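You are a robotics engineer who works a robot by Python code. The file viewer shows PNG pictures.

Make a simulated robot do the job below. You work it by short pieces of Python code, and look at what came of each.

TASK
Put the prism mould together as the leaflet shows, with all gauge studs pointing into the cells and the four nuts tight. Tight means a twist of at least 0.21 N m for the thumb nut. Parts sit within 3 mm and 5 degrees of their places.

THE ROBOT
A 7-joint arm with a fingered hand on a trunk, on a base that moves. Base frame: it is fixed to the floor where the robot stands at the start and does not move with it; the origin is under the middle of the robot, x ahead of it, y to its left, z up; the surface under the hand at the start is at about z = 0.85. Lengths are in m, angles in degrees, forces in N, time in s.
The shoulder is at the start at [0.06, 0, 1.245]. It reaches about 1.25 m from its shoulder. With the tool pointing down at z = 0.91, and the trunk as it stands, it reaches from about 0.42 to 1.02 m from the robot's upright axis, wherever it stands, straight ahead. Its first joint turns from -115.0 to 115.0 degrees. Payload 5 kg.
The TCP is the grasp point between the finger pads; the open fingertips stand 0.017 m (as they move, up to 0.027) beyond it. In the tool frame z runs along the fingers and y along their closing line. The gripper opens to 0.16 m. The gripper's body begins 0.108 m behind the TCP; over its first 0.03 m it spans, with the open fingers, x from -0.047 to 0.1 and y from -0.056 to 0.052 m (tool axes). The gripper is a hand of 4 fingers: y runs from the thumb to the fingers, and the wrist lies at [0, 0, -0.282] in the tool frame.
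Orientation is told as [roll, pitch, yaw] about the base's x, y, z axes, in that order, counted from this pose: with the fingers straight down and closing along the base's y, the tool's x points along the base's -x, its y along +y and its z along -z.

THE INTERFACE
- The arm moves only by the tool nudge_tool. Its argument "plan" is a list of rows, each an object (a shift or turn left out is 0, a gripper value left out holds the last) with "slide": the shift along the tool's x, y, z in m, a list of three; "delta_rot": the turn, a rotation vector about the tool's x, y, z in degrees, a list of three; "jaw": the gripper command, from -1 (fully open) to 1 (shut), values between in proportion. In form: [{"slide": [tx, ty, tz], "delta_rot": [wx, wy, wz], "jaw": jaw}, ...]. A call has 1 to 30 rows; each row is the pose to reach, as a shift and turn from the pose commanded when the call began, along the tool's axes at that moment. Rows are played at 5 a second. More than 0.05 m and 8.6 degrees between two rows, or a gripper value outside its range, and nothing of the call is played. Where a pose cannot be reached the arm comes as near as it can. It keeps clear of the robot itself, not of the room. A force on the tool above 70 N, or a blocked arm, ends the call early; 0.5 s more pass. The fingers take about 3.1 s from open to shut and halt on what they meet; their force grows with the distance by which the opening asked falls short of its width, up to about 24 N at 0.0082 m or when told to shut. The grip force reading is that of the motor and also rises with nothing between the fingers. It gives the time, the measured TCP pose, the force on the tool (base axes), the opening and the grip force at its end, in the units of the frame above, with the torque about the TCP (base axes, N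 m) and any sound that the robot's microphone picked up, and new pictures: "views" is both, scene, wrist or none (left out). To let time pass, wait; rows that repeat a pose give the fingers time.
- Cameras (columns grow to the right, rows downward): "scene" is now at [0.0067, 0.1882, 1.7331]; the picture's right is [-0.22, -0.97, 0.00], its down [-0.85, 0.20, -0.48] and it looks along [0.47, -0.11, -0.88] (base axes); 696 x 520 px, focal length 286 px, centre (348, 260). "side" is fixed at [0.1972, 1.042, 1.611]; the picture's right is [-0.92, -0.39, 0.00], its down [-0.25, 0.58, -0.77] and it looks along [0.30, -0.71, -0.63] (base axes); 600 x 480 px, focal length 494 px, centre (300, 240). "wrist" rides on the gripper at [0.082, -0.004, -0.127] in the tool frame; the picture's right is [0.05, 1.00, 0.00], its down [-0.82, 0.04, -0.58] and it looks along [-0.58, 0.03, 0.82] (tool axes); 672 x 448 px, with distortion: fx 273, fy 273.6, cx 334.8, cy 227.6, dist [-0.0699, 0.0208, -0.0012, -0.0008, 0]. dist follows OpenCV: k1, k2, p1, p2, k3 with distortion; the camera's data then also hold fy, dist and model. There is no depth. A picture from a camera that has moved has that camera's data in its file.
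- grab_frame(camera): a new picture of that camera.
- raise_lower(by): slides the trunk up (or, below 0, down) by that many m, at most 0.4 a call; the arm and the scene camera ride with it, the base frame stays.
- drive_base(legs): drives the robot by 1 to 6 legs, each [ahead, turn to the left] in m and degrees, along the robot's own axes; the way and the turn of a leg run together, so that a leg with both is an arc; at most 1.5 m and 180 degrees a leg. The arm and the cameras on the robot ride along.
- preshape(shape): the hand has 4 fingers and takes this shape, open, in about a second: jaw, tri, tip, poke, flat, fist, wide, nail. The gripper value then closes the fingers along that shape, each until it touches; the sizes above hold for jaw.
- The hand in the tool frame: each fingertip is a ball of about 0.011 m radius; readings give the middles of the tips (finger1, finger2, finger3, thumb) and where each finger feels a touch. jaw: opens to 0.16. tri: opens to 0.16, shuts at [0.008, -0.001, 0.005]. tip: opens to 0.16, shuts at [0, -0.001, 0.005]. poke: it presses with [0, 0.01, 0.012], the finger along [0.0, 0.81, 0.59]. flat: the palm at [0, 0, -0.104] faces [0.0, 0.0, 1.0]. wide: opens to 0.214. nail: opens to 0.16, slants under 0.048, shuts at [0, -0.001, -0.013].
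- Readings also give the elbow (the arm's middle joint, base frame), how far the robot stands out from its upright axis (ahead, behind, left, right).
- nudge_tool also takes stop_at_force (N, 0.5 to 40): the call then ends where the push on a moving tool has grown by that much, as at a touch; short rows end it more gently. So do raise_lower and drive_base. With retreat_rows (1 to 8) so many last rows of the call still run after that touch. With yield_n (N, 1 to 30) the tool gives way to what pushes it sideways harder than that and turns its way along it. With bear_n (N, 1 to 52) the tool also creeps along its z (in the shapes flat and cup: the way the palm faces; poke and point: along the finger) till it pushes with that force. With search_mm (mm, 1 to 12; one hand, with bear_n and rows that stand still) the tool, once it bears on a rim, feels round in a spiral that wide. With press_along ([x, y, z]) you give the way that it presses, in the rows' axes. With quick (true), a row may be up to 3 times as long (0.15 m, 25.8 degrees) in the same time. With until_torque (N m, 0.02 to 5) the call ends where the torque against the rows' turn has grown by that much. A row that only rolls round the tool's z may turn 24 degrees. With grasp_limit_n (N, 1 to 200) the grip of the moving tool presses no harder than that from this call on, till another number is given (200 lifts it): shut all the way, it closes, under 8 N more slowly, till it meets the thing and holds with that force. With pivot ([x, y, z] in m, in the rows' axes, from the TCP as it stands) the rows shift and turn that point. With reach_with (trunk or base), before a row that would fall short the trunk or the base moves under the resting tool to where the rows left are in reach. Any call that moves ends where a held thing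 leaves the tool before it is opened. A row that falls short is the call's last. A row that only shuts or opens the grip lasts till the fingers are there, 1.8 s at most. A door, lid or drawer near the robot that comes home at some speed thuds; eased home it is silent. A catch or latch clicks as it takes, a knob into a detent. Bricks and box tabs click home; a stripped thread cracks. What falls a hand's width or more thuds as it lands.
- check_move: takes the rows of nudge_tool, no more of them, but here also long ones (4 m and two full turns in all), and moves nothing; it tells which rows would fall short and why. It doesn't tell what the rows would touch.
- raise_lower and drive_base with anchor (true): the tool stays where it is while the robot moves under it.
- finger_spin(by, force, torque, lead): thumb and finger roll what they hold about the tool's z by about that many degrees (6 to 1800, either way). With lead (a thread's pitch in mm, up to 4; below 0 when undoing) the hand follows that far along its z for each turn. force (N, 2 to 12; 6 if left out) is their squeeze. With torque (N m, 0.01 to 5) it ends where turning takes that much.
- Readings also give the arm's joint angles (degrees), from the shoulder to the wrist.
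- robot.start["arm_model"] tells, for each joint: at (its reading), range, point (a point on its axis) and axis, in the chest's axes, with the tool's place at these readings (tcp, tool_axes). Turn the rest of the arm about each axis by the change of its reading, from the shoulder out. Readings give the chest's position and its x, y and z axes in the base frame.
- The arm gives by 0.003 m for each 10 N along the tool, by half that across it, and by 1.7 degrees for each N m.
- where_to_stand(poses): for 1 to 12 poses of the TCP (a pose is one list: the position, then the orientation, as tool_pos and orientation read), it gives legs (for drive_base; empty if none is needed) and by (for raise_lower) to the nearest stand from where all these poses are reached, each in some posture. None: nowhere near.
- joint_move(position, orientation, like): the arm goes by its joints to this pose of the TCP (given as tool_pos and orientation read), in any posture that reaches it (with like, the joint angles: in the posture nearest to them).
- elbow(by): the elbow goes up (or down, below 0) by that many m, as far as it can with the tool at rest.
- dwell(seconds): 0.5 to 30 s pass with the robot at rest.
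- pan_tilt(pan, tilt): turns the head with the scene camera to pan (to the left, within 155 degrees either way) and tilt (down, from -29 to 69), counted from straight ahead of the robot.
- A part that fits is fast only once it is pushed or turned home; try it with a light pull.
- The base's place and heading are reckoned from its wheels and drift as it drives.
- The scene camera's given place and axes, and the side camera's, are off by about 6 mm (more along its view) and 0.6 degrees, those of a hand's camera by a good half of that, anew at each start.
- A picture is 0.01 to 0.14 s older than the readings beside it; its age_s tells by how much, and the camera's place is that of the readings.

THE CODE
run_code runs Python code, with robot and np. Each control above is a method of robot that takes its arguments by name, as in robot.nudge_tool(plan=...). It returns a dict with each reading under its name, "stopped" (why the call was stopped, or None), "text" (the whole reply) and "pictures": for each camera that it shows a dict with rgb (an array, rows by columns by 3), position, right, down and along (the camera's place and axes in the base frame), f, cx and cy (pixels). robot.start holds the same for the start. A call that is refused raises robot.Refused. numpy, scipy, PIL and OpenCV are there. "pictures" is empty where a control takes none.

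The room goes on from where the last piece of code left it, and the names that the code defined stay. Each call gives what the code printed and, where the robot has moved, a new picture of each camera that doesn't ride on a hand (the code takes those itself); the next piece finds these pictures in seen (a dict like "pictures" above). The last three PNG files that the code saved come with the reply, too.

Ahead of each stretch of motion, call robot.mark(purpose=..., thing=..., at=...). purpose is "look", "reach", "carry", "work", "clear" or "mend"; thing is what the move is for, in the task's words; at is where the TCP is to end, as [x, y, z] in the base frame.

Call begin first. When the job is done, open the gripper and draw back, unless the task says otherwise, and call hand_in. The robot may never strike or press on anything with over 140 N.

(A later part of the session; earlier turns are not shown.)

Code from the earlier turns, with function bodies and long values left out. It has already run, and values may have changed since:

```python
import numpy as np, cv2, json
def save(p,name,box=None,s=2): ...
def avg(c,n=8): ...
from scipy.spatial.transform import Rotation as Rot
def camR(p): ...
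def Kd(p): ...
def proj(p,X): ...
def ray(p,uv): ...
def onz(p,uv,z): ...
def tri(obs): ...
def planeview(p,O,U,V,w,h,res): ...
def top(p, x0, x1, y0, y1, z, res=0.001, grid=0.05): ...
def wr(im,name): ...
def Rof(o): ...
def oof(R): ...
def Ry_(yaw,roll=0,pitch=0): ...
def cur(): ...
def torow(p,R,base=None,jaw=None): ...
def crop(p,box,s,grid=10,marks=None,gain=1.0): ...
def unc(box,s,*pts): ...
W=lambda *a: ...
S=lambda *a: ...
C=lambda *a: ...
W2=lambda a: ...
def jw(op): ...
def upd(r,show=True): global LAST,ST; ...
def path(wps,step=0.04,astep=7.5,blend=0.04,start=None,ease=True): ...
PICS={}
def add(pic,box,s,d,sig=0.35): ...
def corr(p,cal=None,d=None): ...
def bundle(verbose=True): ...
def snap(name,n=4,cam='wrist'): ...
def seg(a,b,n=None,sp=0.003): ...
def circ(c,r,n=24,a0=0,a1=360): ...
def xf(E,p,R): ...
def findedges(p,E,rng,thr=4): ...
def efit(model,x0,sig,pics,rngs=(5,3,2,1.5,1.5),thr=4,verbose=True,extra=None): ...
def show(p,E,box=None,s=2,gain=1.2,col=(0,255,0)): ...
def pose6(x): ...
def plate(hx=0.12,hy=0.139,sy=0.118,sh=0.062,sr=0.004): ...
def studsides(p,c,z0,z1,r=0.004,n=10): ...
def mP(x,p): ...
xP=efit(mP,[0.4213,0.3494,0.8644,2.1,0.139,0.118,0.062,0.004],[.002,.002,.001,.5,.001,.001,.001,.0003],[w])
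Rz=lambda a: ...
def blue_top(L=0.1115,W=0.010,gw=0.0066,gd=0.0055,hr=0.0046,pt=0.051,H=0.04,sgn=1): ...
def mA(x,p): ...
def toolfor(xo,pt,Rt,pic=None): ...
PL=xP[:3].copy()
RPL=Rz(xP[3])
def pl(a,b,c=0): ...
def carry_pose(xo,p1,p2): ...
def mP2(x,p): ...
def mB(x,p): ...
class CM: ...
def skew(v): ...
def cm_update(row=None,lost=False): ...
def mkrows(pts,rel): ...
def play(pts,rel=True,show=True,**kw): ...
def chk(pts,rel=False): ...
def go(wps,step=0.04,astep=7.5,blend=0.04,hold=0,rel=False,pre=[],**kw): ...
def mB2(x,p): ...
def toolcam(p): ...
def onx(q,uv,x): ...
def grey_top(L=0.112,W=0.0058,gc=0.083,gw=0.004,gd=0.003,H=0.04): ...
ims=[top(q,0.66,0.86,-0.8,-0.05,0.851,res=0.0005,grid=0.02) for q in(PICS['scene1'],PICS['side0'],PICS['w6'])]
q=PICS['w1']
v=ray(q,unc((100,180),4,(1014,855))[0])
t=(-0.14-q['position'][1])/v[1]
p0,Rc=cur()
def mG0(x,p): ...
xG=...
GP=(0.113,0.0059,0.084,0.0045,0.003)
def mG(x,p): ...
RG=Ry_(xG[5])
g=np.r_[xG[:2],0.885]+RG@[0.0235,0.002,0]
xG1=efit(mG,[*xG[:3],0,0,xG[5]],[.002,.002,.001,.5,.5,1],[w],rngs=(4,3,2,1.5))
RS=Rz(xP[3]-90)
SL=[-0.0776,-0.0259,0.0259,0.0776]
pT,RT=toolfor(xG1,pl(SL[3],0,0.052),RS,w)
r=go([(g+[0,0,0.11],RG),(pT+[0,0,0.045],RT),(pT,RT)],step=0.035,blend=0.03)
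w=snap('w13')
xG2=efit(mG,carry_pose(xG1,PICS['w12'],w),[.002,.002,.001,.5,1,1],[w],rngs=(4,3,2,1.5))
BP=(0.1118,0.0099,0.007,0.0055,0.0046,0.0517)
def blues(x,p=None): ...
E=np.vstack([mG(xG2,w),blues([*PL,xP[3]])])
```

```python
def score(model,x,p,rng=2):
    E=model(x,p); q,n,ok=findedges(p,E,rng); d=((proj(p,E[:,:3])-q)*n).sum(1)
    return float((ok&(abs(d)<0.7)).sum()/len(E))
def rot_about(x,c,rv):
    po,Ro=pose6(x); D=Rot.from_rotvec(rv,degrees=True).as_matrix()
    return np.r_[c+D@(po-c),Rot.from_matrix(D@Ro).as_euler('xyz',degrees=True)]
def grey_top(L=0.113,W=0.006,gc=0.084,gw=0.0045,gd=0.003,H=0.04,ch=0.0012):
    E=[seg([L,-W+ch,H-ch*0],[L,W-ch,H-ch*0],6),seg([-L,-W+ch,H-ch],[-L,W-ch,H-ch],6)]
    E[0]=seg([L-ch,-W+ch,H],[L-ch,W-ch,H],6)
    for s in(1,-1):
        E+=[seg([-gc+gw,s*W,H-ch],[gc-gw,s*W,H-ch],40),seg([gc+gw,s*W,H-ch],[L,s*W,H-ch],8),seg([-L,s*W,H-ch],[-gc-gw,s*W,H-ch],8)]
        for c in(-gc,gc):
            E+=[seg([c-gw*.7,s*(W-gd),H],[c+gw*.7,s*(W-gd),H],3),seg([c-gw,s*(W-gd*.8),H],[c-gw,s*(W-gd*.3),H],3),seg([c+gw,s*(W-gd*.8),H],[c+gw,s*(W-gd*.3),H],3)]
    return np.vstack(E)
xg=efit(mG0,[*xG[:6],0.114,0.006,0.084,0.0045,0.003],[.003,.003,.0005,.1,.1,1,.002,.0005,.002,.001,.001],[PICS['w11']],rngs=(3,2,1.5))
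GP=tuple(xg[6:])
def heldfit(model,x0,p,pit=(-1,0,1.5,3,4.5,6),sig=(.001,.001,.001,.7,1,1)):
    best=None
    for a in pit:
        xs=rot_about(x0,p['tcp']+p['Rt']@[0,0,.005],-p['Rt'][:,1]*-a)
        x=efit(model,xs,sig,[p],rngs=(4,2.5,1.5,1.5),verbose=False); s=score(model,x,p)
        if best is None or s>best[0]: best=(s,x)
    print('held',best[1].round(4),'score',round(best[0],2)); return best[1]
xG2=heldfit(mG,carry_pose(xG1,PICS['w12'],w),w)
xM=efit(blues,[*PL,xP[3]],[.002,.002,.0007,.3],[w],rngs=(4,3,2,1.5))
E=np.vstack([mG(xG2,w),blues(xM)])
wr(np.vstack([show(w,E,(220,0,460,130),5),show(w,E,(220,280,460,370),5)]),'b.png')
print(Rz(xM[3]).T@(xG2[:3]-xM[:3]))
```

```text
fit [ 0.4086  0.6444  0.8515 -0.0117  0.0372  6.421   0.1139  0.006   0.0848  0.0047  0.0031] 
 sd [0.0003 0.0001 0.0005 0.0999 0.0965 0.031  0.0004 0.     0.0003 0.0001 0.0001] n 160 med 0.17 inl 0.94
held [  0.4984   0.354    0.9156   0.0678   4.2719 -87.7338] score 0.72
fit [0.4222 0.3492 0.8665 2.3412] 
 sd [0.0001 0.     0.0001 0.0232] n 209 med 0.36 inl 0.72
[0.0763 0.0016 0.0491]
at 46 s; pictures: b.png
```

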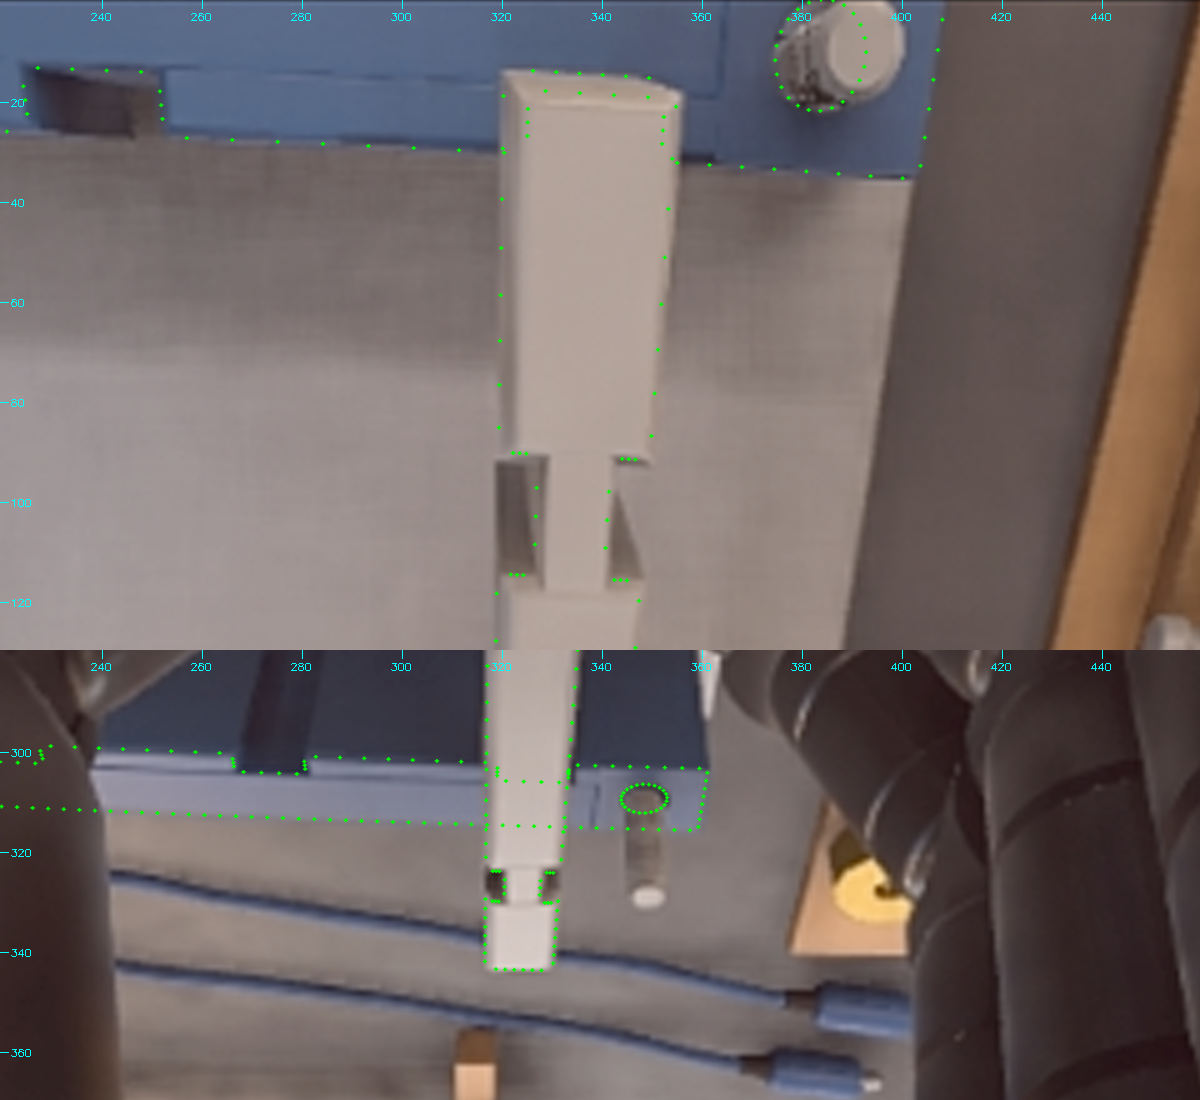

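```python
GP=(0.113,0.006,0.084,0.0047,0.0031)
def grey_notch(L,W,gc,gw,gd,H=0.04):
    return np.vstack([seg([-gc+gw,s*y,H-.004],[-gc+gw,s*y,H-.02],8) for s in(1,-1) for y in (W,W-gd)])
def mG(x,p): return xf(np.vstack([grey_top(*GP),grey_notch(*GP)]),*pose6(x))
for r0 in(-2,0,2):
    xs=xG2.copy(); xs=rot_about(xs,xs[:3]+[0,0,.04],pose6(xs)[1][:,0]*r0)
    x=efit(mG,xs,[.002,.002,.002,2,1,1],[w],rngs=(3,2,1.5,1.5)); print(score(mG,x,w), Rz(xM[3]).T@(x[:3]-xM[:3]))
    if r0==0: xG3=x
wr(np.hstack([show(w,mG(xG3,w),(300,0,380,130),8),crop(w,(300,0,380,130),8,gain=1.2)]),'b.png')
```

```text
fit [  0.4964   0.3546   0.9162  -2.8171   4.0899 -87.7483] 
 sd [0.0002 0.0001 0.0002 0.3172 0.1043 0.0322] n 183 med 0.34 inl 0.75
0.7291666666666666 [0.0743 0.0023 0.0497]
fit [  0.4965   0.3546   0.9162  -2.6986   4.0895 -87.7448] 
 sd [0.0002 0.0001 0.0002 0.3183 0.1046 0.0323] n 182 med 0.34 inl 0.75
0.7291666666666666 [0.0744 0.0023 0.0497]
fit [  0.5001   0.3547   0.9163   2.7377   4.114  -87.7291] 
 sd [0.0003 0.0001 0.0002 0.404  0.119  0.0324] n 178 med 0.38 inl 0.67
0.6458333333333334 [0.0781 0.0023 0.0498]
at 46 s; pictures: b.png
```

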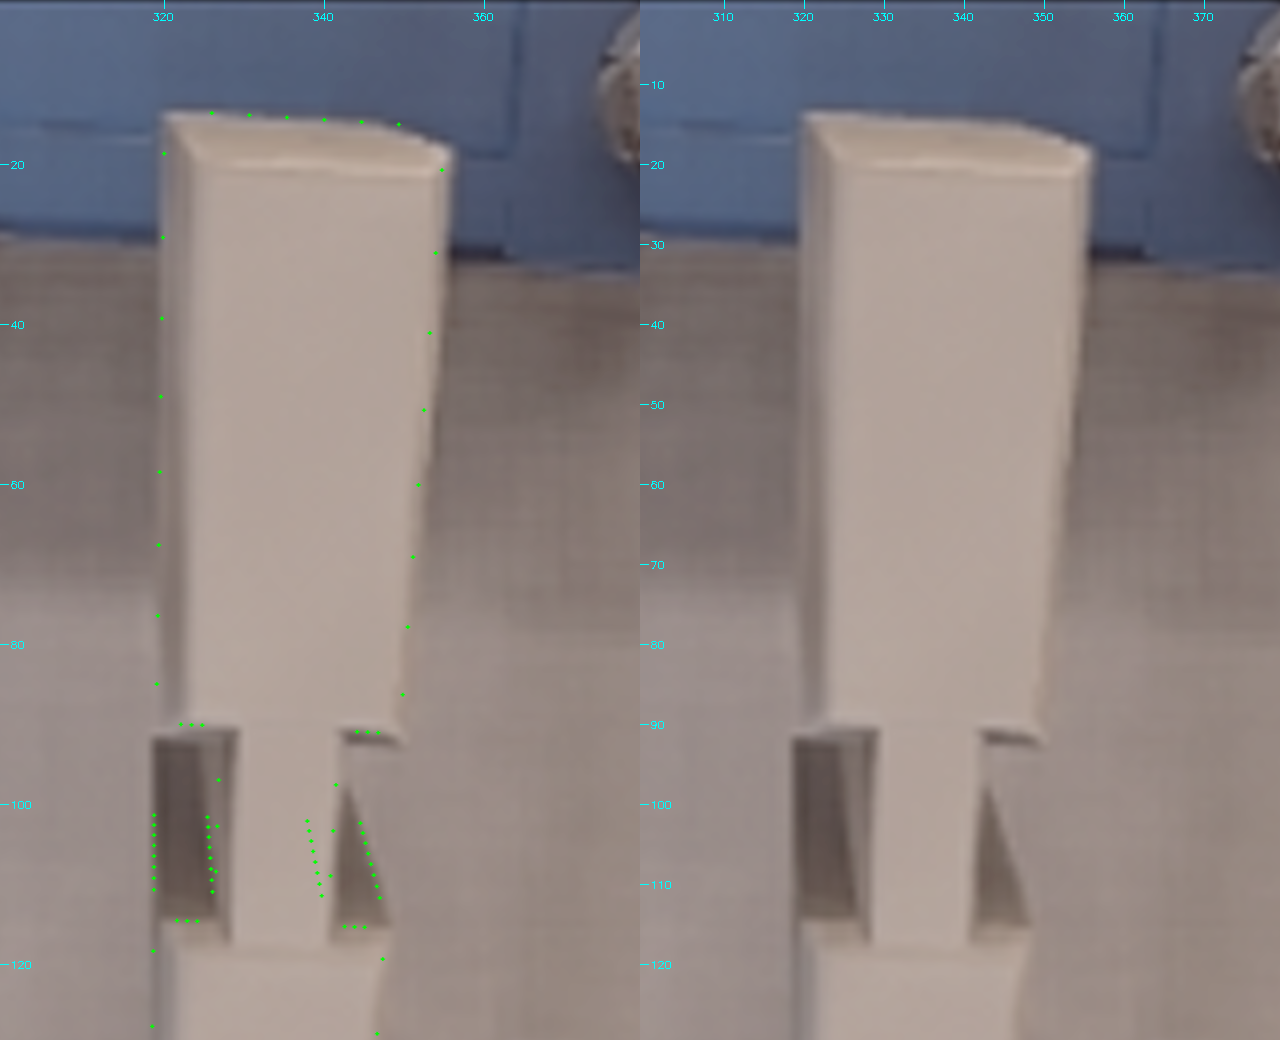

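```python
def grey_model(x,p,L=0.113,W=0.006,gc=0.084,gw=0.0047,gd=0.0031,H=0.04,ch=0.0012):
    E=[seg([L-ch,-W+ch,H],[L-ch,W-ch,H],8),seg([-L+ch,-W+ch,H],[-L+ch,W-ch,H],4)]
    po,Ro=pose6(x); c=Ro.T@(p['position']-po)
    # silhouette of near end: lower edge if the camera is beyond the end face
    z=ch if c[0]<-L else H-ch
    E.append(seg([-L,-W+ch,z],[-L,W-ch,z],8))
    for s in(1,-1):
        E+=[seg([-gc+gw,s*W,H-ch],[gc-gw,s*W,H-ch],40),seg([gc+gw,s*W,H-ch],[L,s*W,H-ch],8),seg([-L,s*W,H-ch],[-gc-gw,s*W,H-ch],8)]
        for c_ in(-gc,gc):
            E+=[seg([c_-gw,s*(W-gd*.8),H-ch*(c_>0)*0],[c_-gw,s*(W-gd*.3),H],3),seg([c_+gw,s*(W-gd*.8),H-ch],[c_+gw,s*(W-gd*.3),H-ch],3)]
        E.append(seg([-gc+gw,s*W,H-.004],[-gc+gw,s*W,H-.02],10))
    return xf(np.vstack(E),po,Ro)
def mGd(x,p): return grey_model(x,p,*x[6:9],x[9],0.0031,0.04,x[10])
xs=rot_about(xG2,xG2[:3]+[0,0,.04],pose6(xG2)[1][:,0]*-2.8)
x=efit(mGd,[*xs,0.1135,0.006,0.0845,0.0047,0.0012],[.001,.001,.001,1,1,1,.001,.0002,.001,.0003,.0005],[w],rngs=(2,1.5,1.5))
RM=Rz(xM[3]); po,Ro=pose6(x)
print(RM.T@(x[:3]-xM[:3]),'near bottom',RM.T@(po+Ro@[-x[6],0,0]-xM[:3]),'far bottom',RM.T@(po+Ro@[x[6],0,0]-xM[:3]))
xG3=x
wr(np.hstack([show(w,mGd(x,w),(300,0,380,130),8),show(w,mGd(x,w),(285,230,365,360),8)]),'b.png')
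```

```text
fit [  0.4964   0.3537   0.9164  -2.7923   4.7595 -87.7678   0.1132   0.006    0.0856   0.0047   0.0005] 
 sd [0.0002 0.0005 0.0006 0.3028 0.1716 0.0328 0.0005 0.     0.0005 0.0001 0.0002] n 171 med 0.27 inl 0.77
[0.0743 0.0014 0.0498] near bottom [0.0745 0.1142 0.0592] far bottom [ 0.0741 -0.1114  0.0404]
at 46 s; pictures: b.png
```

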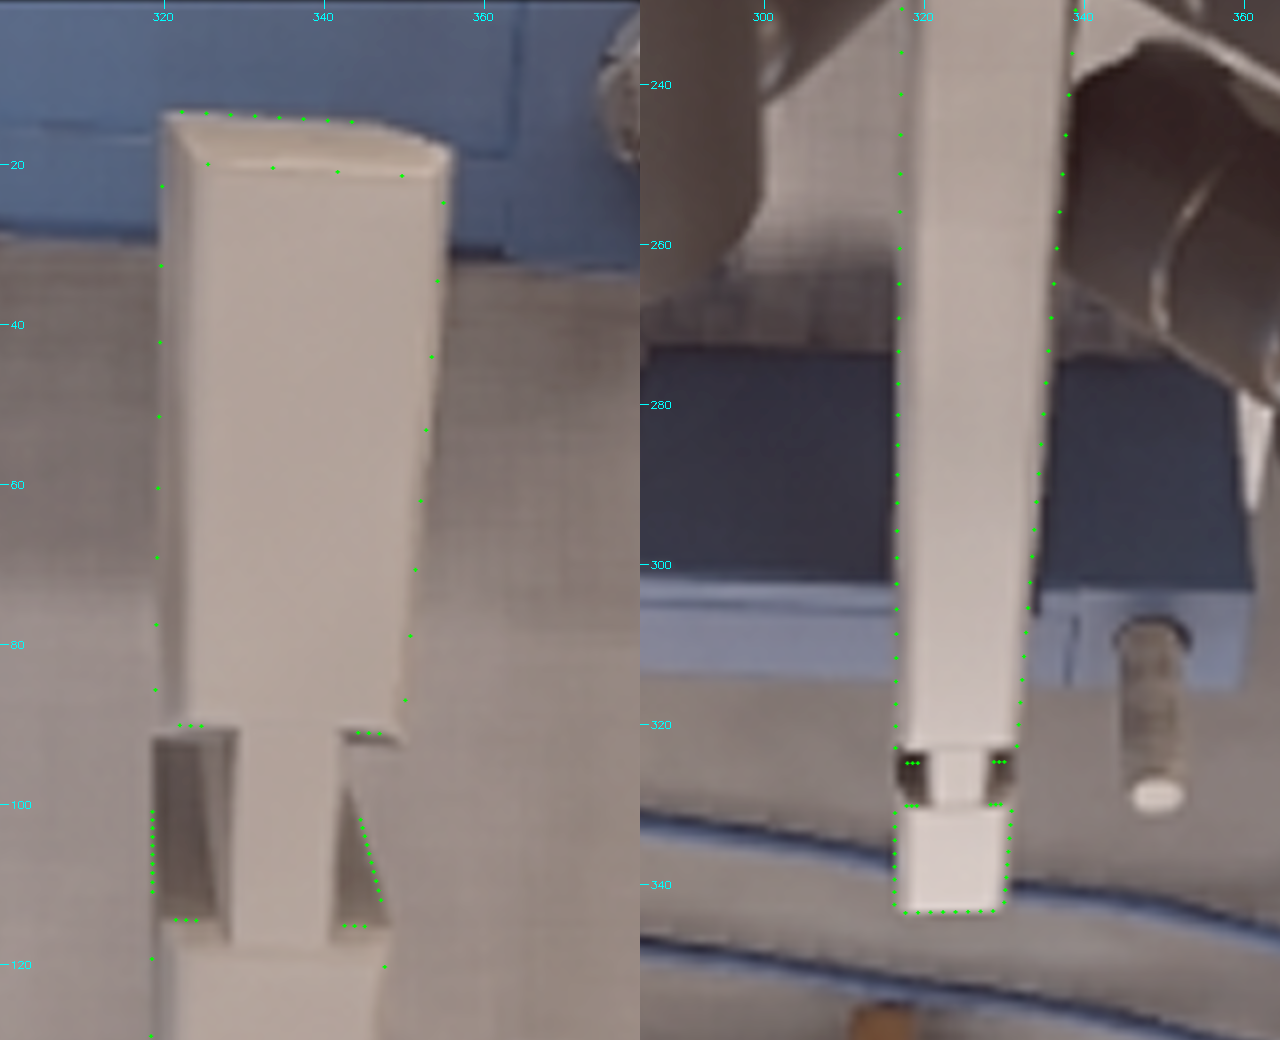

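```python
GP=(0.113,0.006,0.085,0.0047,0.0031,0.04,0.0008)
def mG(x,p): return grey_model(x,p,*GP)
def ends(x,xM,L=0.113):
    RM=Rz(xM[3]); po,Ro=pose6(x)
    print('near bottom',RM.T@(po+Ro@[-L,0,0]-xM[:3]),'far bottom',RM.T@(po+Ro@[L,0,0]-xM[:3]))
pT,RT=toolfor(xG3,xM[:3]+RM@[SL[3],0,0.047],Rz(xM[3]-90),w); print(pT,oof(RT))
r=go([(pT,RT)],astep=2,rel=True)
w=snap('w14')
xG4=heldfit(mG,carry_pose(xG3,PICS['w13'],w),w,pit=(-.5,0,.7))
xM=efit(blues,xM,[.002,.002,.0007,.3],[w],rngs=(4,3,2,1.5)); ends(xG4,xM)
E=np.vstack([mG(xG4,w),blues(xM)])
wr(np.vstack([show(w,E,(220,0,460,130),5),show(w,E,(220,280,460,370),5)]),'b.png')
```

```text
[0.5013 0.3762 0.9444] [  3.4147  -5.1469 -88.0435]
t 48.1 pos [0.5005, 0.374, 0.946] ori [2.9, -4.6, -88.1] F [-0.3, -0.1, -8.7] M [0.17, -0.02, 0.01] open 0.0071 grip 24.4 stopped None
held [  0.4987   0.3528   0.9131  -0.523    0.3031 -87.8542] score 0.66
fit [0.4216 0.3496 0.866  2.3343] 
 sd [0.0001 0.     0.0001 0.0244] n 201 med 0.27 inl 0.77
near bottom [0.0776 0.113  0.0477] far bottom [ 0.0768 -0.113   0.0465]
at 48 s; pictures: scene, side, b.png
```

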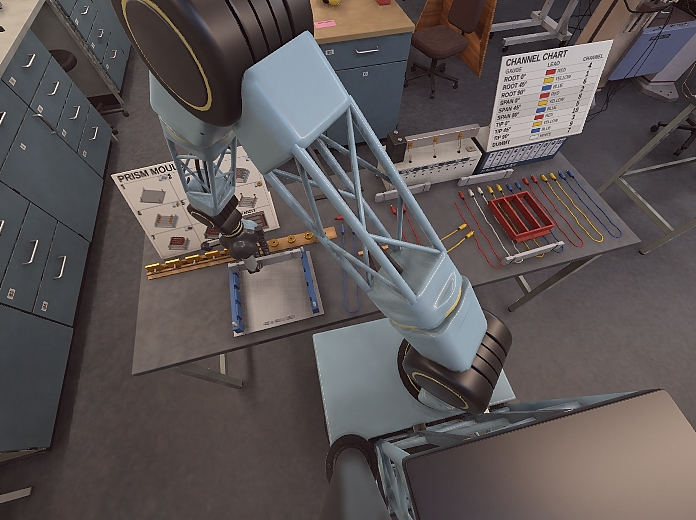

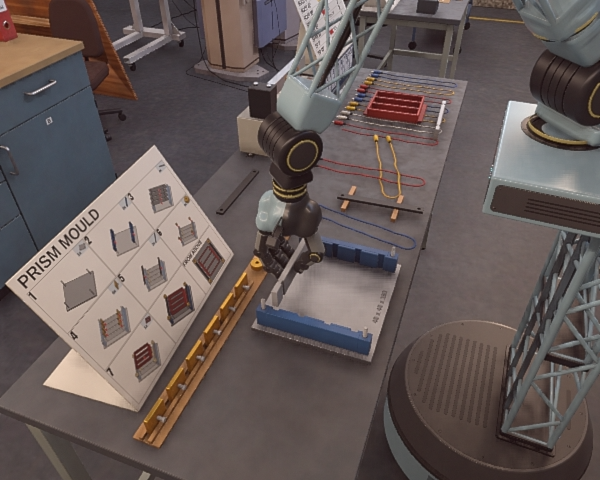

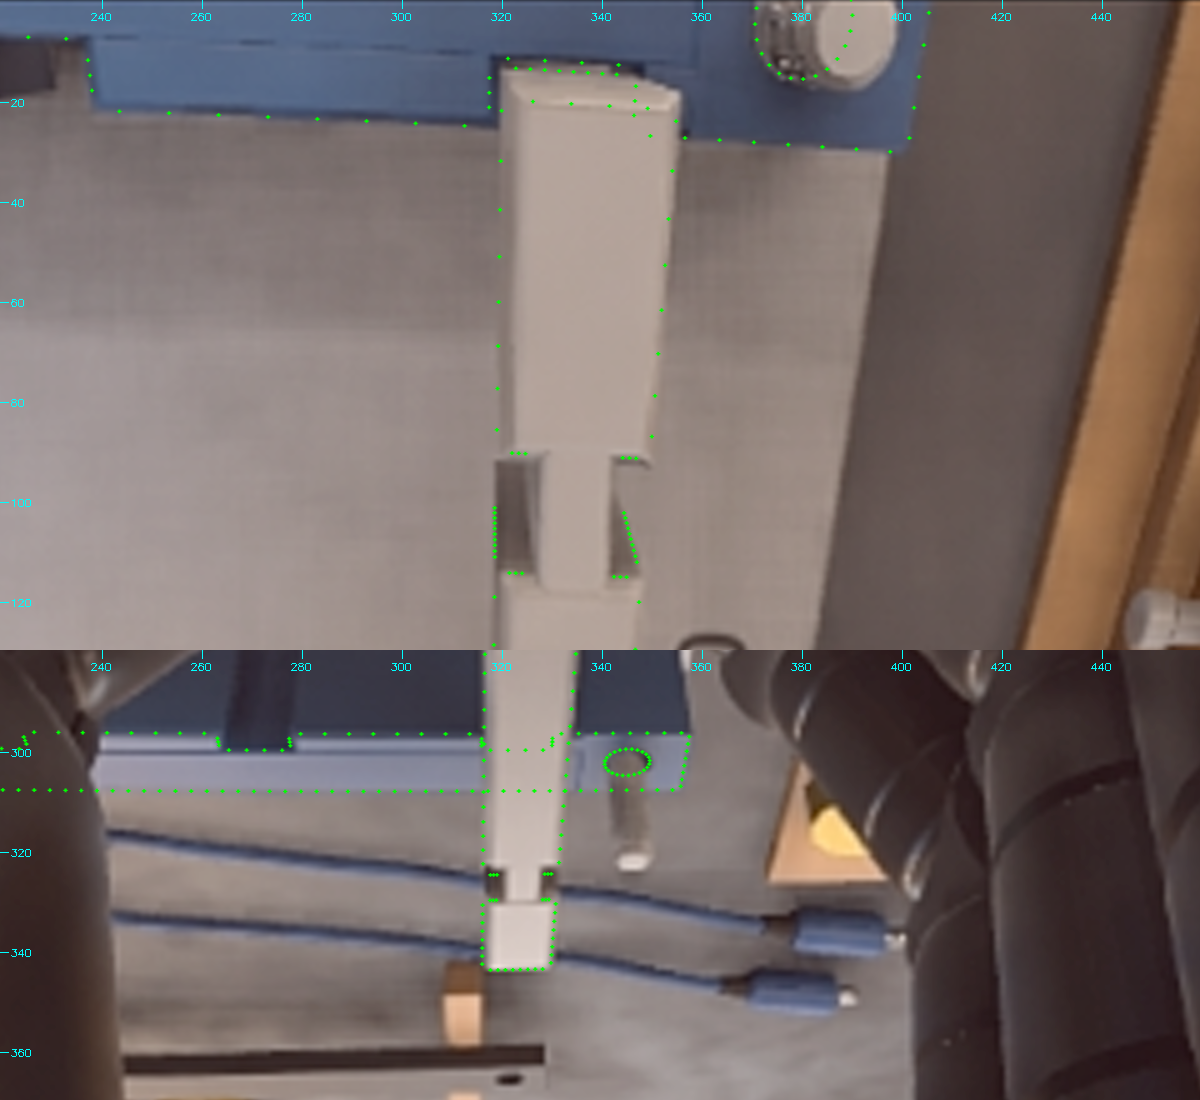

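```python
def blue_gr(side,pt=0.0518,gw=0.007,gd=0.0057):
    E=[];cs=np.array([-1.5,-.5,.5,1.5])*pt; yi=side*0.108
    for c in cs:
        for s in(1,-1):
            E.append(seg([c+s*gw,yi+side*.001,.04],[c+s*gw,yi+side*(gd-.001),.04],5))
            if side<0: E.append(seg([c+s*gw,yi,.038],[c+s*gw,yi,.01],8))
        E.append(seg([c-gw*.7,yi+side*gd,.04],[c+gw*.7,yi+side*gd,.04],5))
    for c in (-pt,0,pt): E.append(seg([c-.016,yi,.04],[c+.016,yi,.04],8))
    return np.vstack(E)
def fitgr(w,xM,show_=True):
    out={}
    for side in(1,-1):
        m=lambda x,p: xf(blue_gr(side),xM[:3]+Rz(xM[3])@[x[0],x[1],0],Rz(xM[3]))
        x=efit(m,[0,0],[.001,.001],[w],rngs=(3,2,1.5),verbose=False); out[side]=(x,m(x,w))
    print('groove offsets mm: left',out[1][0]*1e3,'right',out[-1][0]*1e3)
    return out
o=fitgr(w,xM)
o13=fitgr(PICS['w13'],efit(blues,xM,[.002,.002,.0007,.3],[PICS['w13']],rngs=(4,3,2,1.5)))
wr(np.vstack([show(w,o[1][1],(100,0,400,50),4),show(w,o[-1][1],(230,260,380,320),8)]),'b.png')
```

```text
groove offsets mm: left [-0.1957  0.0377] right [ 0.464  -1.4276]
fit [0.4222 0.3492 0.8666 2.3465] 
 sd [0.0001 0.     0.0001 0.0234] n 210 med 0.36 inl 0.73
groove offsets mm: left [0.4316 0.0005] right [ 0.1548 -1.1131]
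at 48 s; pictures: b.png
```

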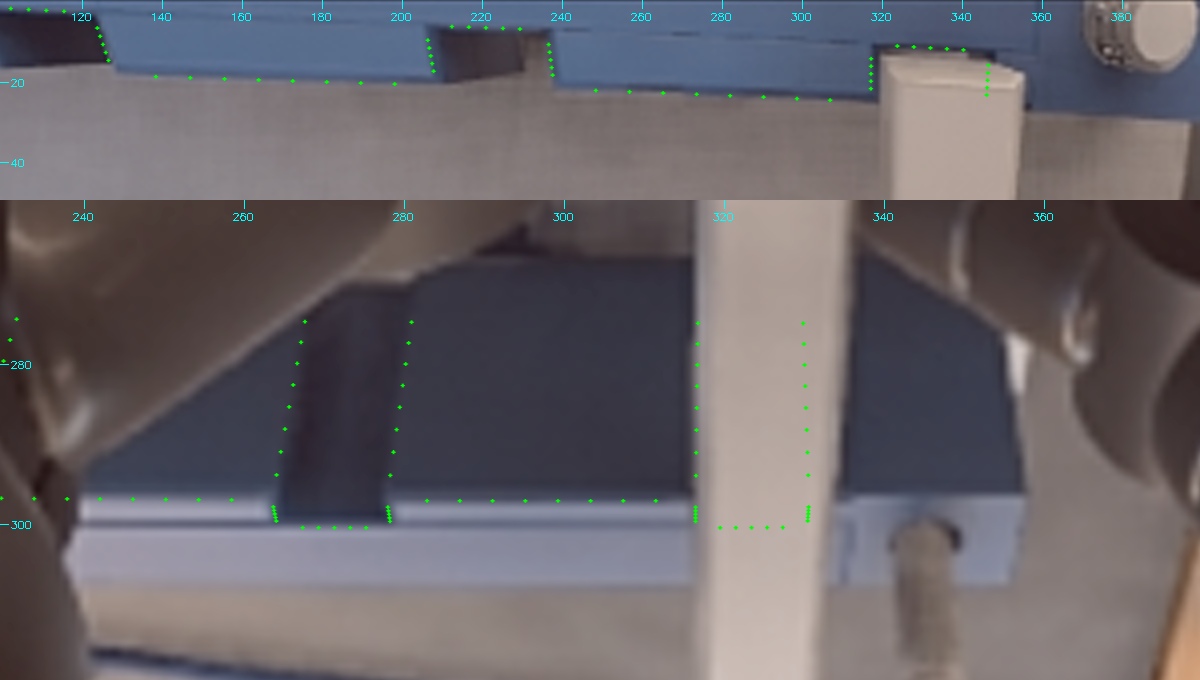

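```python
RM=Rz(xM[3])
pT,RT=toolfor(xG4,xM[:3]+RM@[0.0777+0.0003,-0.0002,0.0445],Rz(xM[3]-90+0.25),w); print(pT,oof(RT))
def lower(pT,RT,D,f=8,first=(0,.002,.004,.007)):
    ds=np.r_[first,np.arange(first[-1]+.005,D-.001,.005),D,D+.002,D+.004]
    z0=cur()[0][2]
    r=play([(pT-[0,0,d],RT) for d in ds],stop_at_force=f)
    print('sank',round(pT[2]-r['tool_pos'][2],4),'of',D); return r
r=lower(pT,RT,0.0445,10)
w=snap('w15'); save(w,'b.png')
```

```text
[0.5009 0.374  0.9433] [  3.4262  -4.9006 -87.7065]
t 51.7 pos [0.5018, 0.3753, 0.8991] ori [3.4, -5.2, -87.6] F [-1.3, 0.4, -5.0] M [0.13, 0.0, 0.02] open 0.007 grip 23.9 stopped stopped in row 14: the force on the tool changed by as much as was asked; the commanded pose now lies on the row's line, as far along as the tool got
sank 0.0442 of 0.0445
at 52 s; pictures: scene, side, b.png
```

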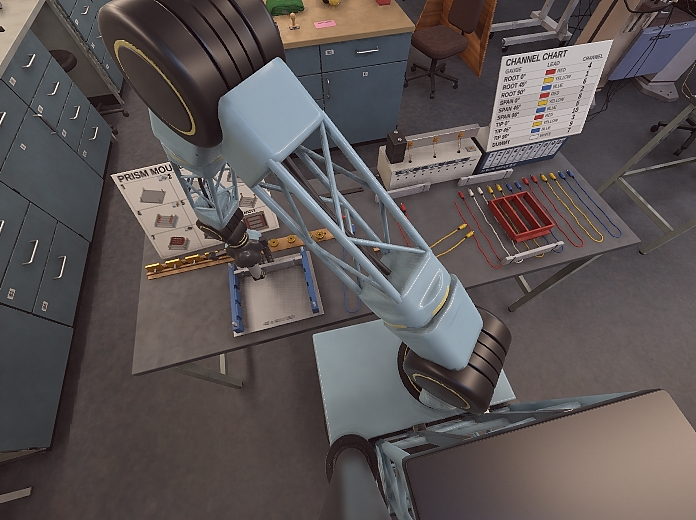

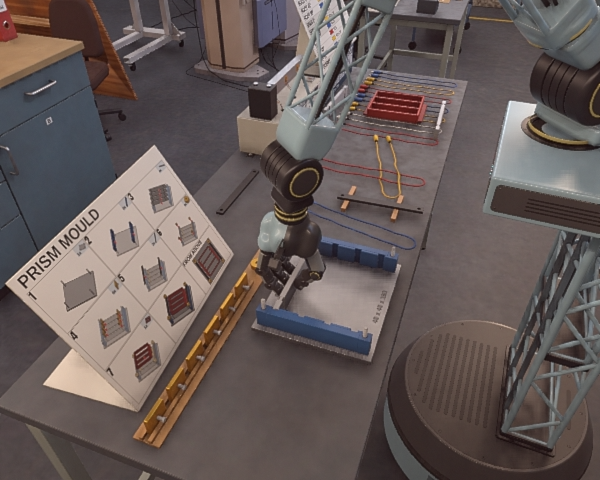

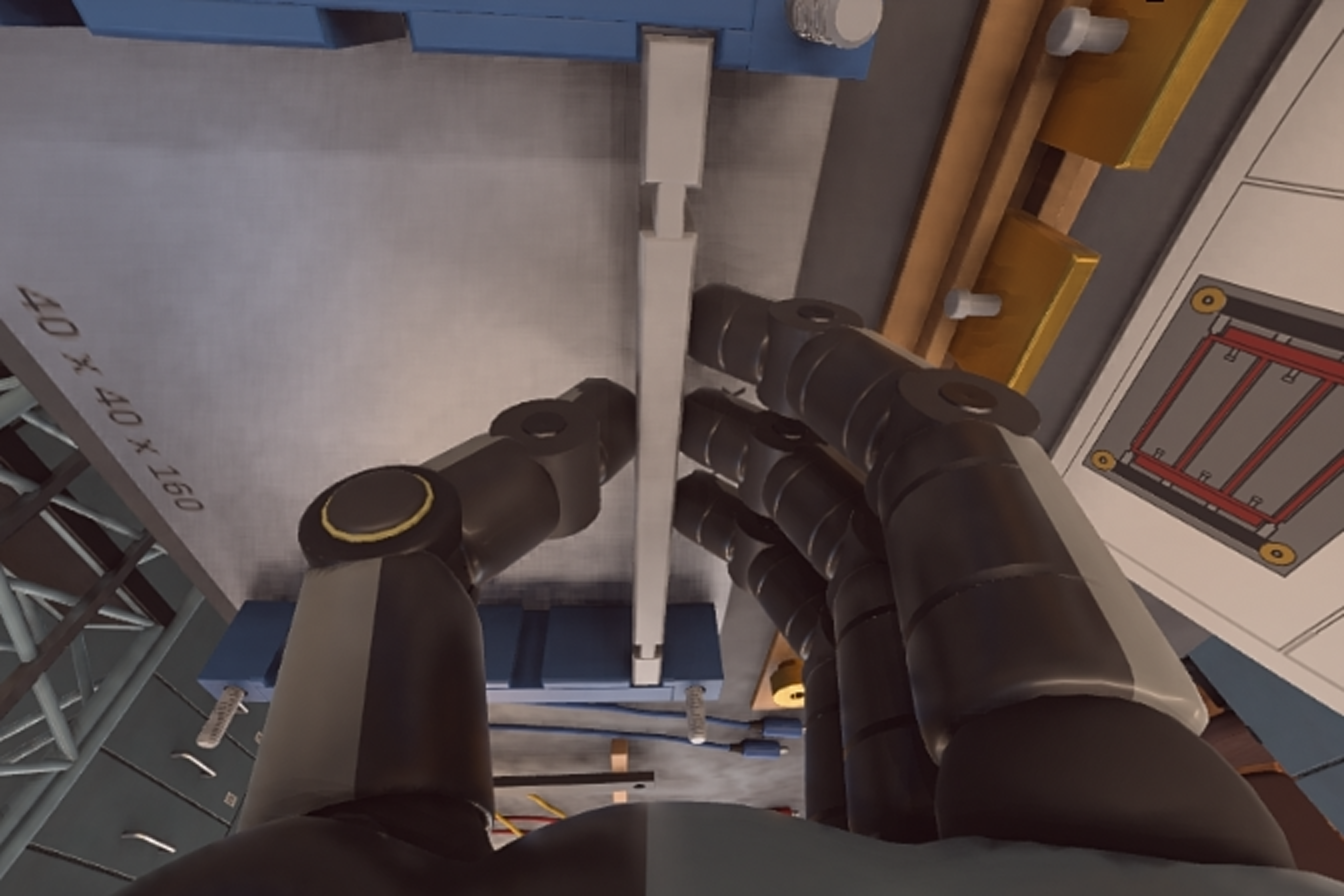

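```python
p0,Rc=cur()
robot.mark(purpose='clear',thing='first grey partition wall',at=[float(p0[0]),float(p0[1]),0.97])
play([(p0,Rc,0.026)])
def tilt(yaw,th): return Rz(yaw+90)@Rot.from_euler('y',-th,degrees=True).as_matrix()@Ry_(-90)
RG=tilt(-90,25)
g=np.array([0.7285,-0.550,0.8825])
robot.mark(purpose='reach',thing='second grey partition wall',at=g.tolist())
r=go([(p0+[0,0,0.085],Rc),([0.66,-0.42,0.985],RG),(g+[-0.018,0,0.048],RG)],step=0.044,blend=0.05)
w=snap('w16'); save(w,'a.png'); print(r['text'])
```

```text
t 53.4 pos [0.5015, 0.3741, 0.8988] ori [3.4, -5.3, -87.6] F [-0.3, 0.9, -0.5] M [0.0, 0.02, 0.0] open 0.0276 grip 0.0 stopped None
t 59.5 pos [0.7104, -0.5503, 0.9295] ori [24.9, 0.0, -89.8] F [0.5, -0.2, 0.1] M [-0.05, 0.02, -0.01] open 0.0268 grip 0.0 stopped None
clock: 59.5
tool_pos: [0.7104, -0.5503, 0.9295]
orientation: [24.9, 0.0, -89.8]
wrist_force: [0.5, -0.2, 0.1]
moment: [-0.05, 0.02, -0.01]
opening: 0.0268
gripper_force: 0.0
shape: jaw
fingertips: [[0.0306, 0.0241, 0.006], [0.0, 0.0236, 0.0058], [-0.0295, 0.0238, 0.0073], [-0.0004, -0.0258, 0.0041]]
joint angles: [59.0, 55.9, 20.4, 84.9, 4.9, 24.3, -54.0]
elbow: [0.2994, -0.3661, 1.4905]
joints allow a turn about the tool's z of: [270.0, -160.0]
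trunk travel left (down, up): [-0.601, 0.389]
robot x, y, heading: [0.0, 0.0053, 0.0]
stands out: [0.759, 0.31, 0.35, 0.618]
chest position: [-0.0004, 0.0004, 1.2449]
chest axes: [[1.0, 0.0, -0.0001], [0.0, 1.0, 0.0002], [0.0001, -0.0002, 1.0]]
head pan, tilt: [-12.9, 61.1]
at 59 s; pictures: scene, side, a.png
```

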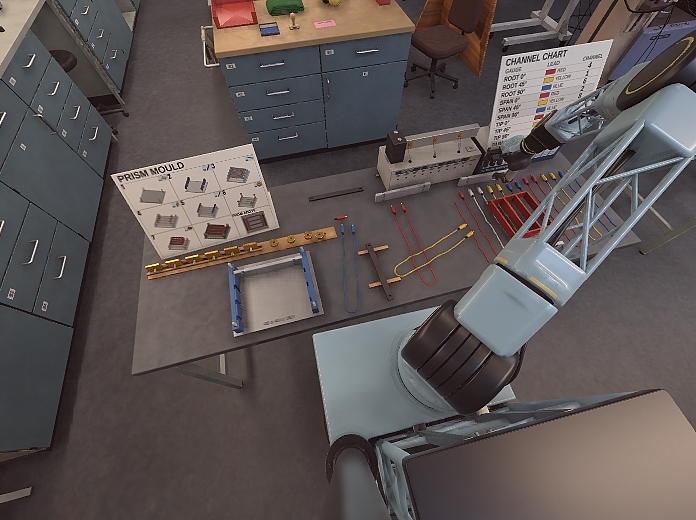

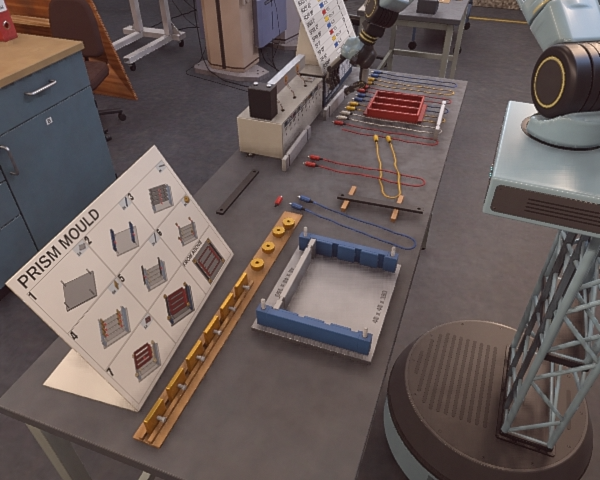

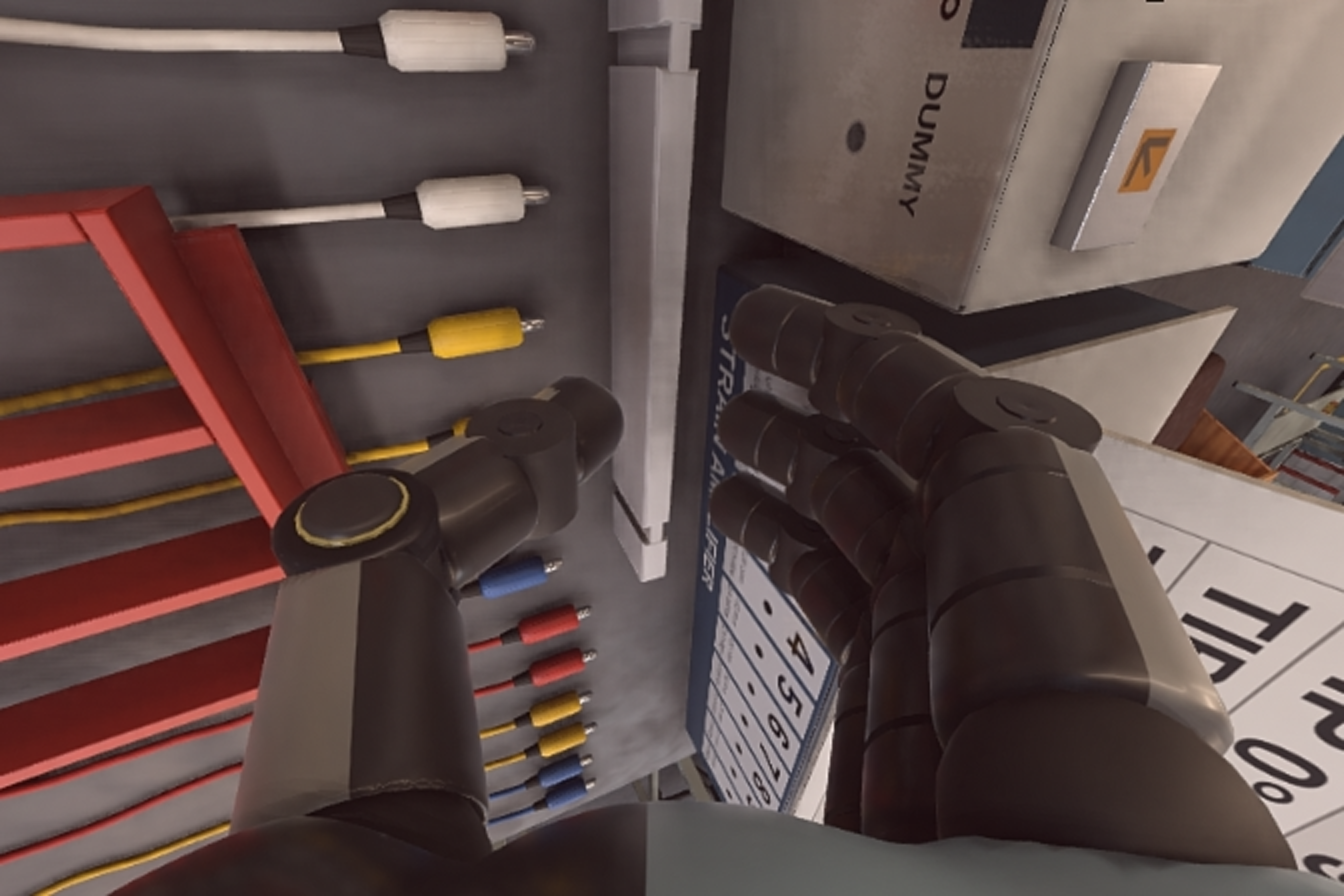

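```python
def grey_side(x,p,s=-1):
    L,W,gc,gw=GP[:4]
    return np.vstack([grey_model(x,p,*GP),xf(np.vstack([seg([-gc+gw,s*W,0],[gc-gw,s*W,0],30),seg([-gc+gw,s*W,0.002],[-gc+gw,s*W,.036],10)]),*pose6(x))])
xG=efit(grey_side,[0.7285,-0.543,0.8515,0,0,-90],[.003,.004,.0015,.2,.2,1],[w],rngs=(10,6,4,2,1.5))
wr(show(w,grey_side(xG,w),(260,0,420,310),4),'a.png')
for k,uv in dict(boxR=(722,206),box0=(733,5),ampL=(719,265),ampR=(685,725)).items(): print(k,onz(w,W2(uv),0.8515))
for k,uv in dict(white2=(550,196),yel1=(543,324),blue2=(561,566)).items(): print(k,onz(w,W2(uv),0.859))
b=onz(w,W2((722,206)),0.8515); v=ray(w,W2((960,312))); print('box top',w['position']+v*(b[0]-w['position'][0])/v[0])
```

```text
fit [  0.7283  -0.5443   0.8495   0.494   -0.1887 -90.027 ] 
 sd [0.0001 0.0001 0.0003 0.1409 0.1564 0.0854] n 183 med 0.21 inl 0.82
boxR [ 0.7669 -0.5065  0.8515]
box0 [ 0.7639 -0.4451  0.8515]
ampL [ 0.7681 -0.529   0.8515]
ampR [ 0.7807 -0.893   0.8515]
white2 [ 0.6992 -0.4999  0.859 ]
yel1 [ 0.6938 -0.5423  0.859 ]
blue2 [ 0.6924 -0.6652  0.859 ]
box top [ 0.7669 -0.507   0.9646]
at 59 s; pictures: a.png
```

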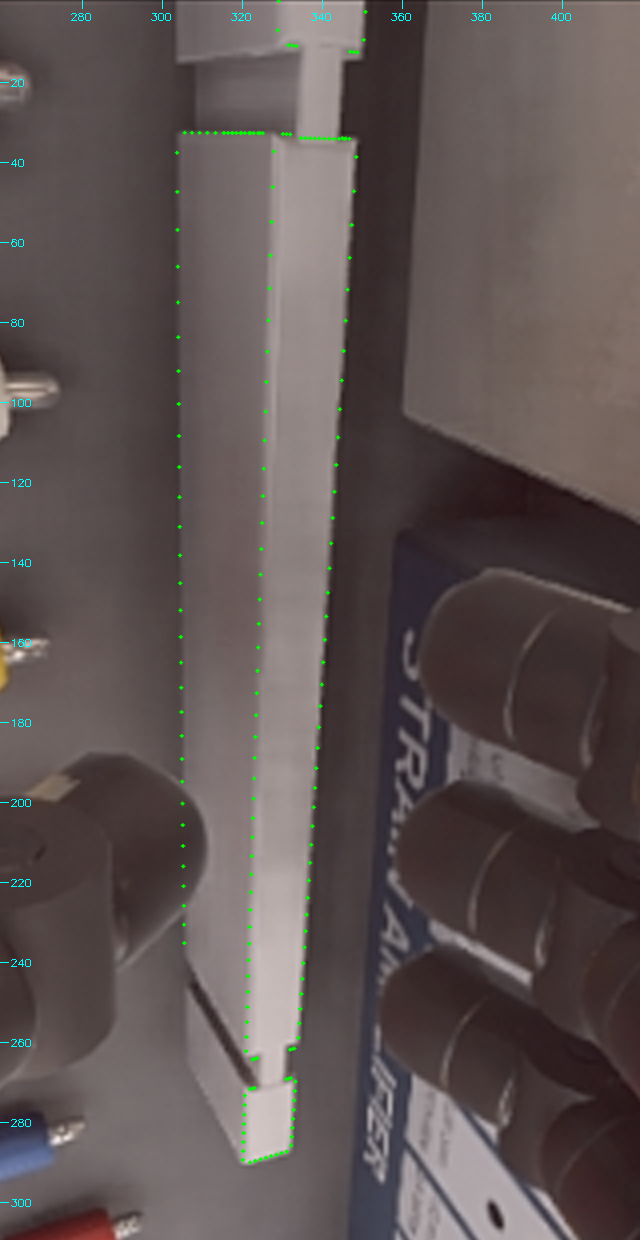

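```python
RG=tilt(-90,27); g=np.array([0.7269,-0.548,0.880])
pts_=path([(g+[0,0,0.034],RG,0.0215)],step=0.012,ease=False)+[(g+[0,0,d],RG,0.0215) for d in np.arange(0.029,-0.001,-0.0048)]
pts_[-1]=(g,RG,0.0215)
r=play(pts_,stop_at_force=4)
w=snap('w17'); save(w,'a.png'); print(r['fingertips'],r.get('touch'))
if not r['stopped']:
    p0,Rc=cur(); r=play([(p0,Rc,0.0),(p0,Rc,0.0)])
    w=snap('w18'); save(w,'b.png'); print(r['fingertips'],r.get('touch'))
```

```text
t 61.2 pos [0.7239, -0.5465, 0.9146] ori [27.4, -0.2, -90.2] F [-4.1, 0.0, 1.0] M [-0.02, -0.1, 0.02] open 0.0196 grip 0.1 stopped stopped in row 4: the force on the tool changed by as much as was asked; the commanded pose now lies on the row's line, as far along as the tool got
[[0.0306, 0.0211, 0.0061], [-0.0001, 0.0201, 0.0063], [-0.03, 0.0206, 0.0068], [-0.0001, -0.0226, 0.0042]] [None, [-0.0001, 0.0497, -0.0063], [-0.0297, 0.0491, -0.0057], None]
at 61 s; pictures: scene, side, a.png
```

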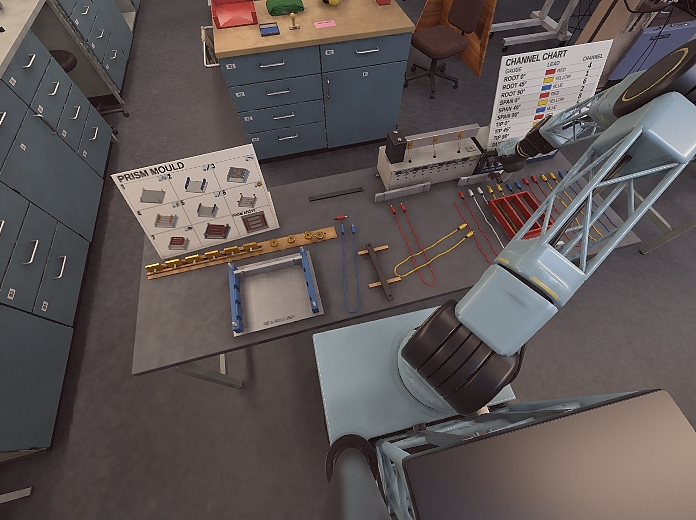

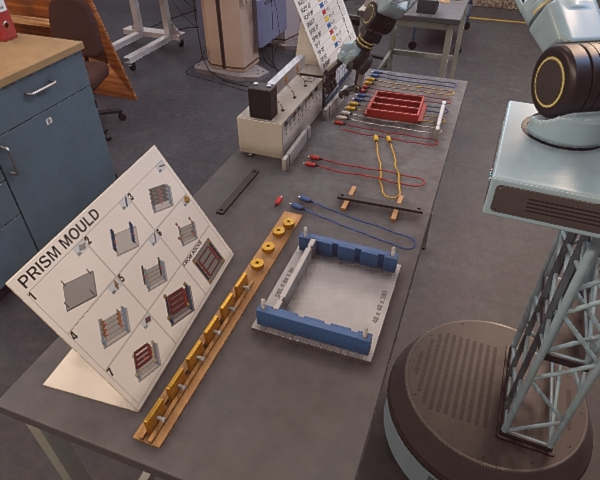

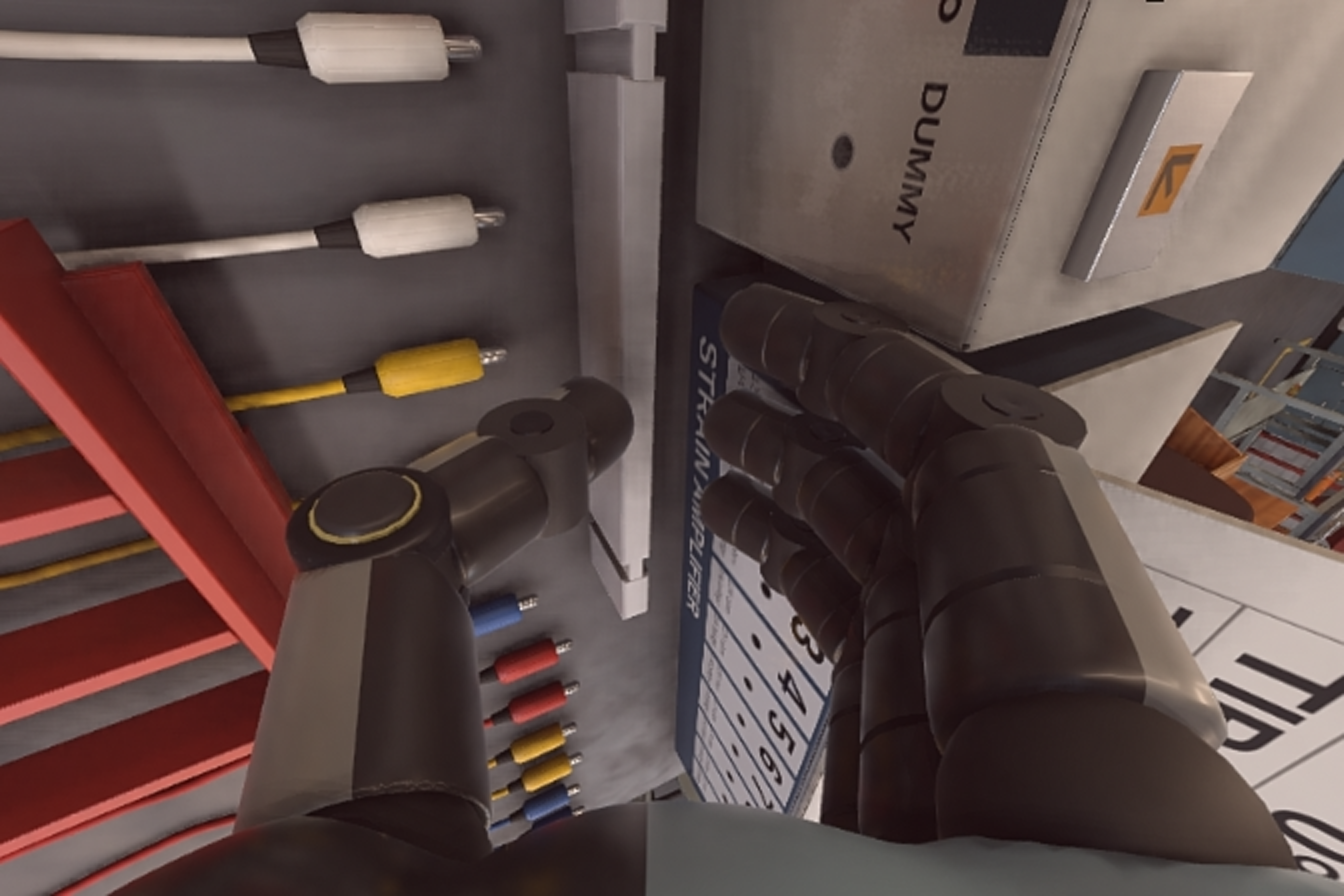

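```python
xG=efit(grey_side,xG,[.003,.004,.0015,.2,.2,1],[w],rngs=(6,4,2,1.5))
for k,uv in dict(boxR=(697,224),ampL=(695,284),ampR=(676,752)).items(): print(k,onz(w,W2(uv),xG[2]))
def tcp_from_cam(p):
    offs=np.array([q['Rt'].T@(q['pos0']-q['tcp']) for q in PICS.values() if q.get('cam','wrist')=='wrist'])
    Rs=Rot.from_matrix([np.linalg.svd(q['R0']@q['Rt'])[0]@np.linalg.svd(q['R0']@q['Rt'])[2] for q in PICS.values() if q.get('cam','wrist')=='wrist']).mean().as_matrix()
    Rt=p['R0'].T@Rs; U_,_,Vt=np.linalg.svd(Rt); Rt=U_@Vt
    return p['pos0']-Rt@np.median(offs,0),Rt,offs
pc,Rc,offs=tcp_from_cam(w); print(pc,oof(Rc),w['tcp'],np.median(offs,0),offs.std(0))
for t in [[0,0.0497,-0.0063],[-.03,0.0491,-0.0057],[0,.0204,.006],[0,-.0226,.004]]: print(pc+Rc@t)
wr(show(w,grey_side(xG,w),(240,0,400,330),4),'a.png')
```

```text
fit [  0.7283  -0.5451   0.8506   0.7819  -0.3847 -89.9614] 
 sd [0.0001 0.0001 0.0003 0.1292 0.1475 0.0757] n 170 med 0.23 inl 0.82
boxR [ 0.768  -0.5089  0.8506]
ampL [ 0.769  -0.5308  0.8506]
ampR [ 0.7847 -0.9124  0.8506]
[ 0.7252 -0.5474  0.9154] [ 27.295   -0.231  -90.2008] [ 0.7239 -0.5465  0.9146] [ 0.0818 -0.0043 -0.1269] [0.0007 0.0008 0.0008]
[ 0.7665 -0.5474  0.9438]
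[ 0.7661 -0.5774  0.9431]
[ 0.7461 -0.5474  0.9194]
[ 0.707  -0.5474  0.9015]
at 61 s; pictures: a.png
```

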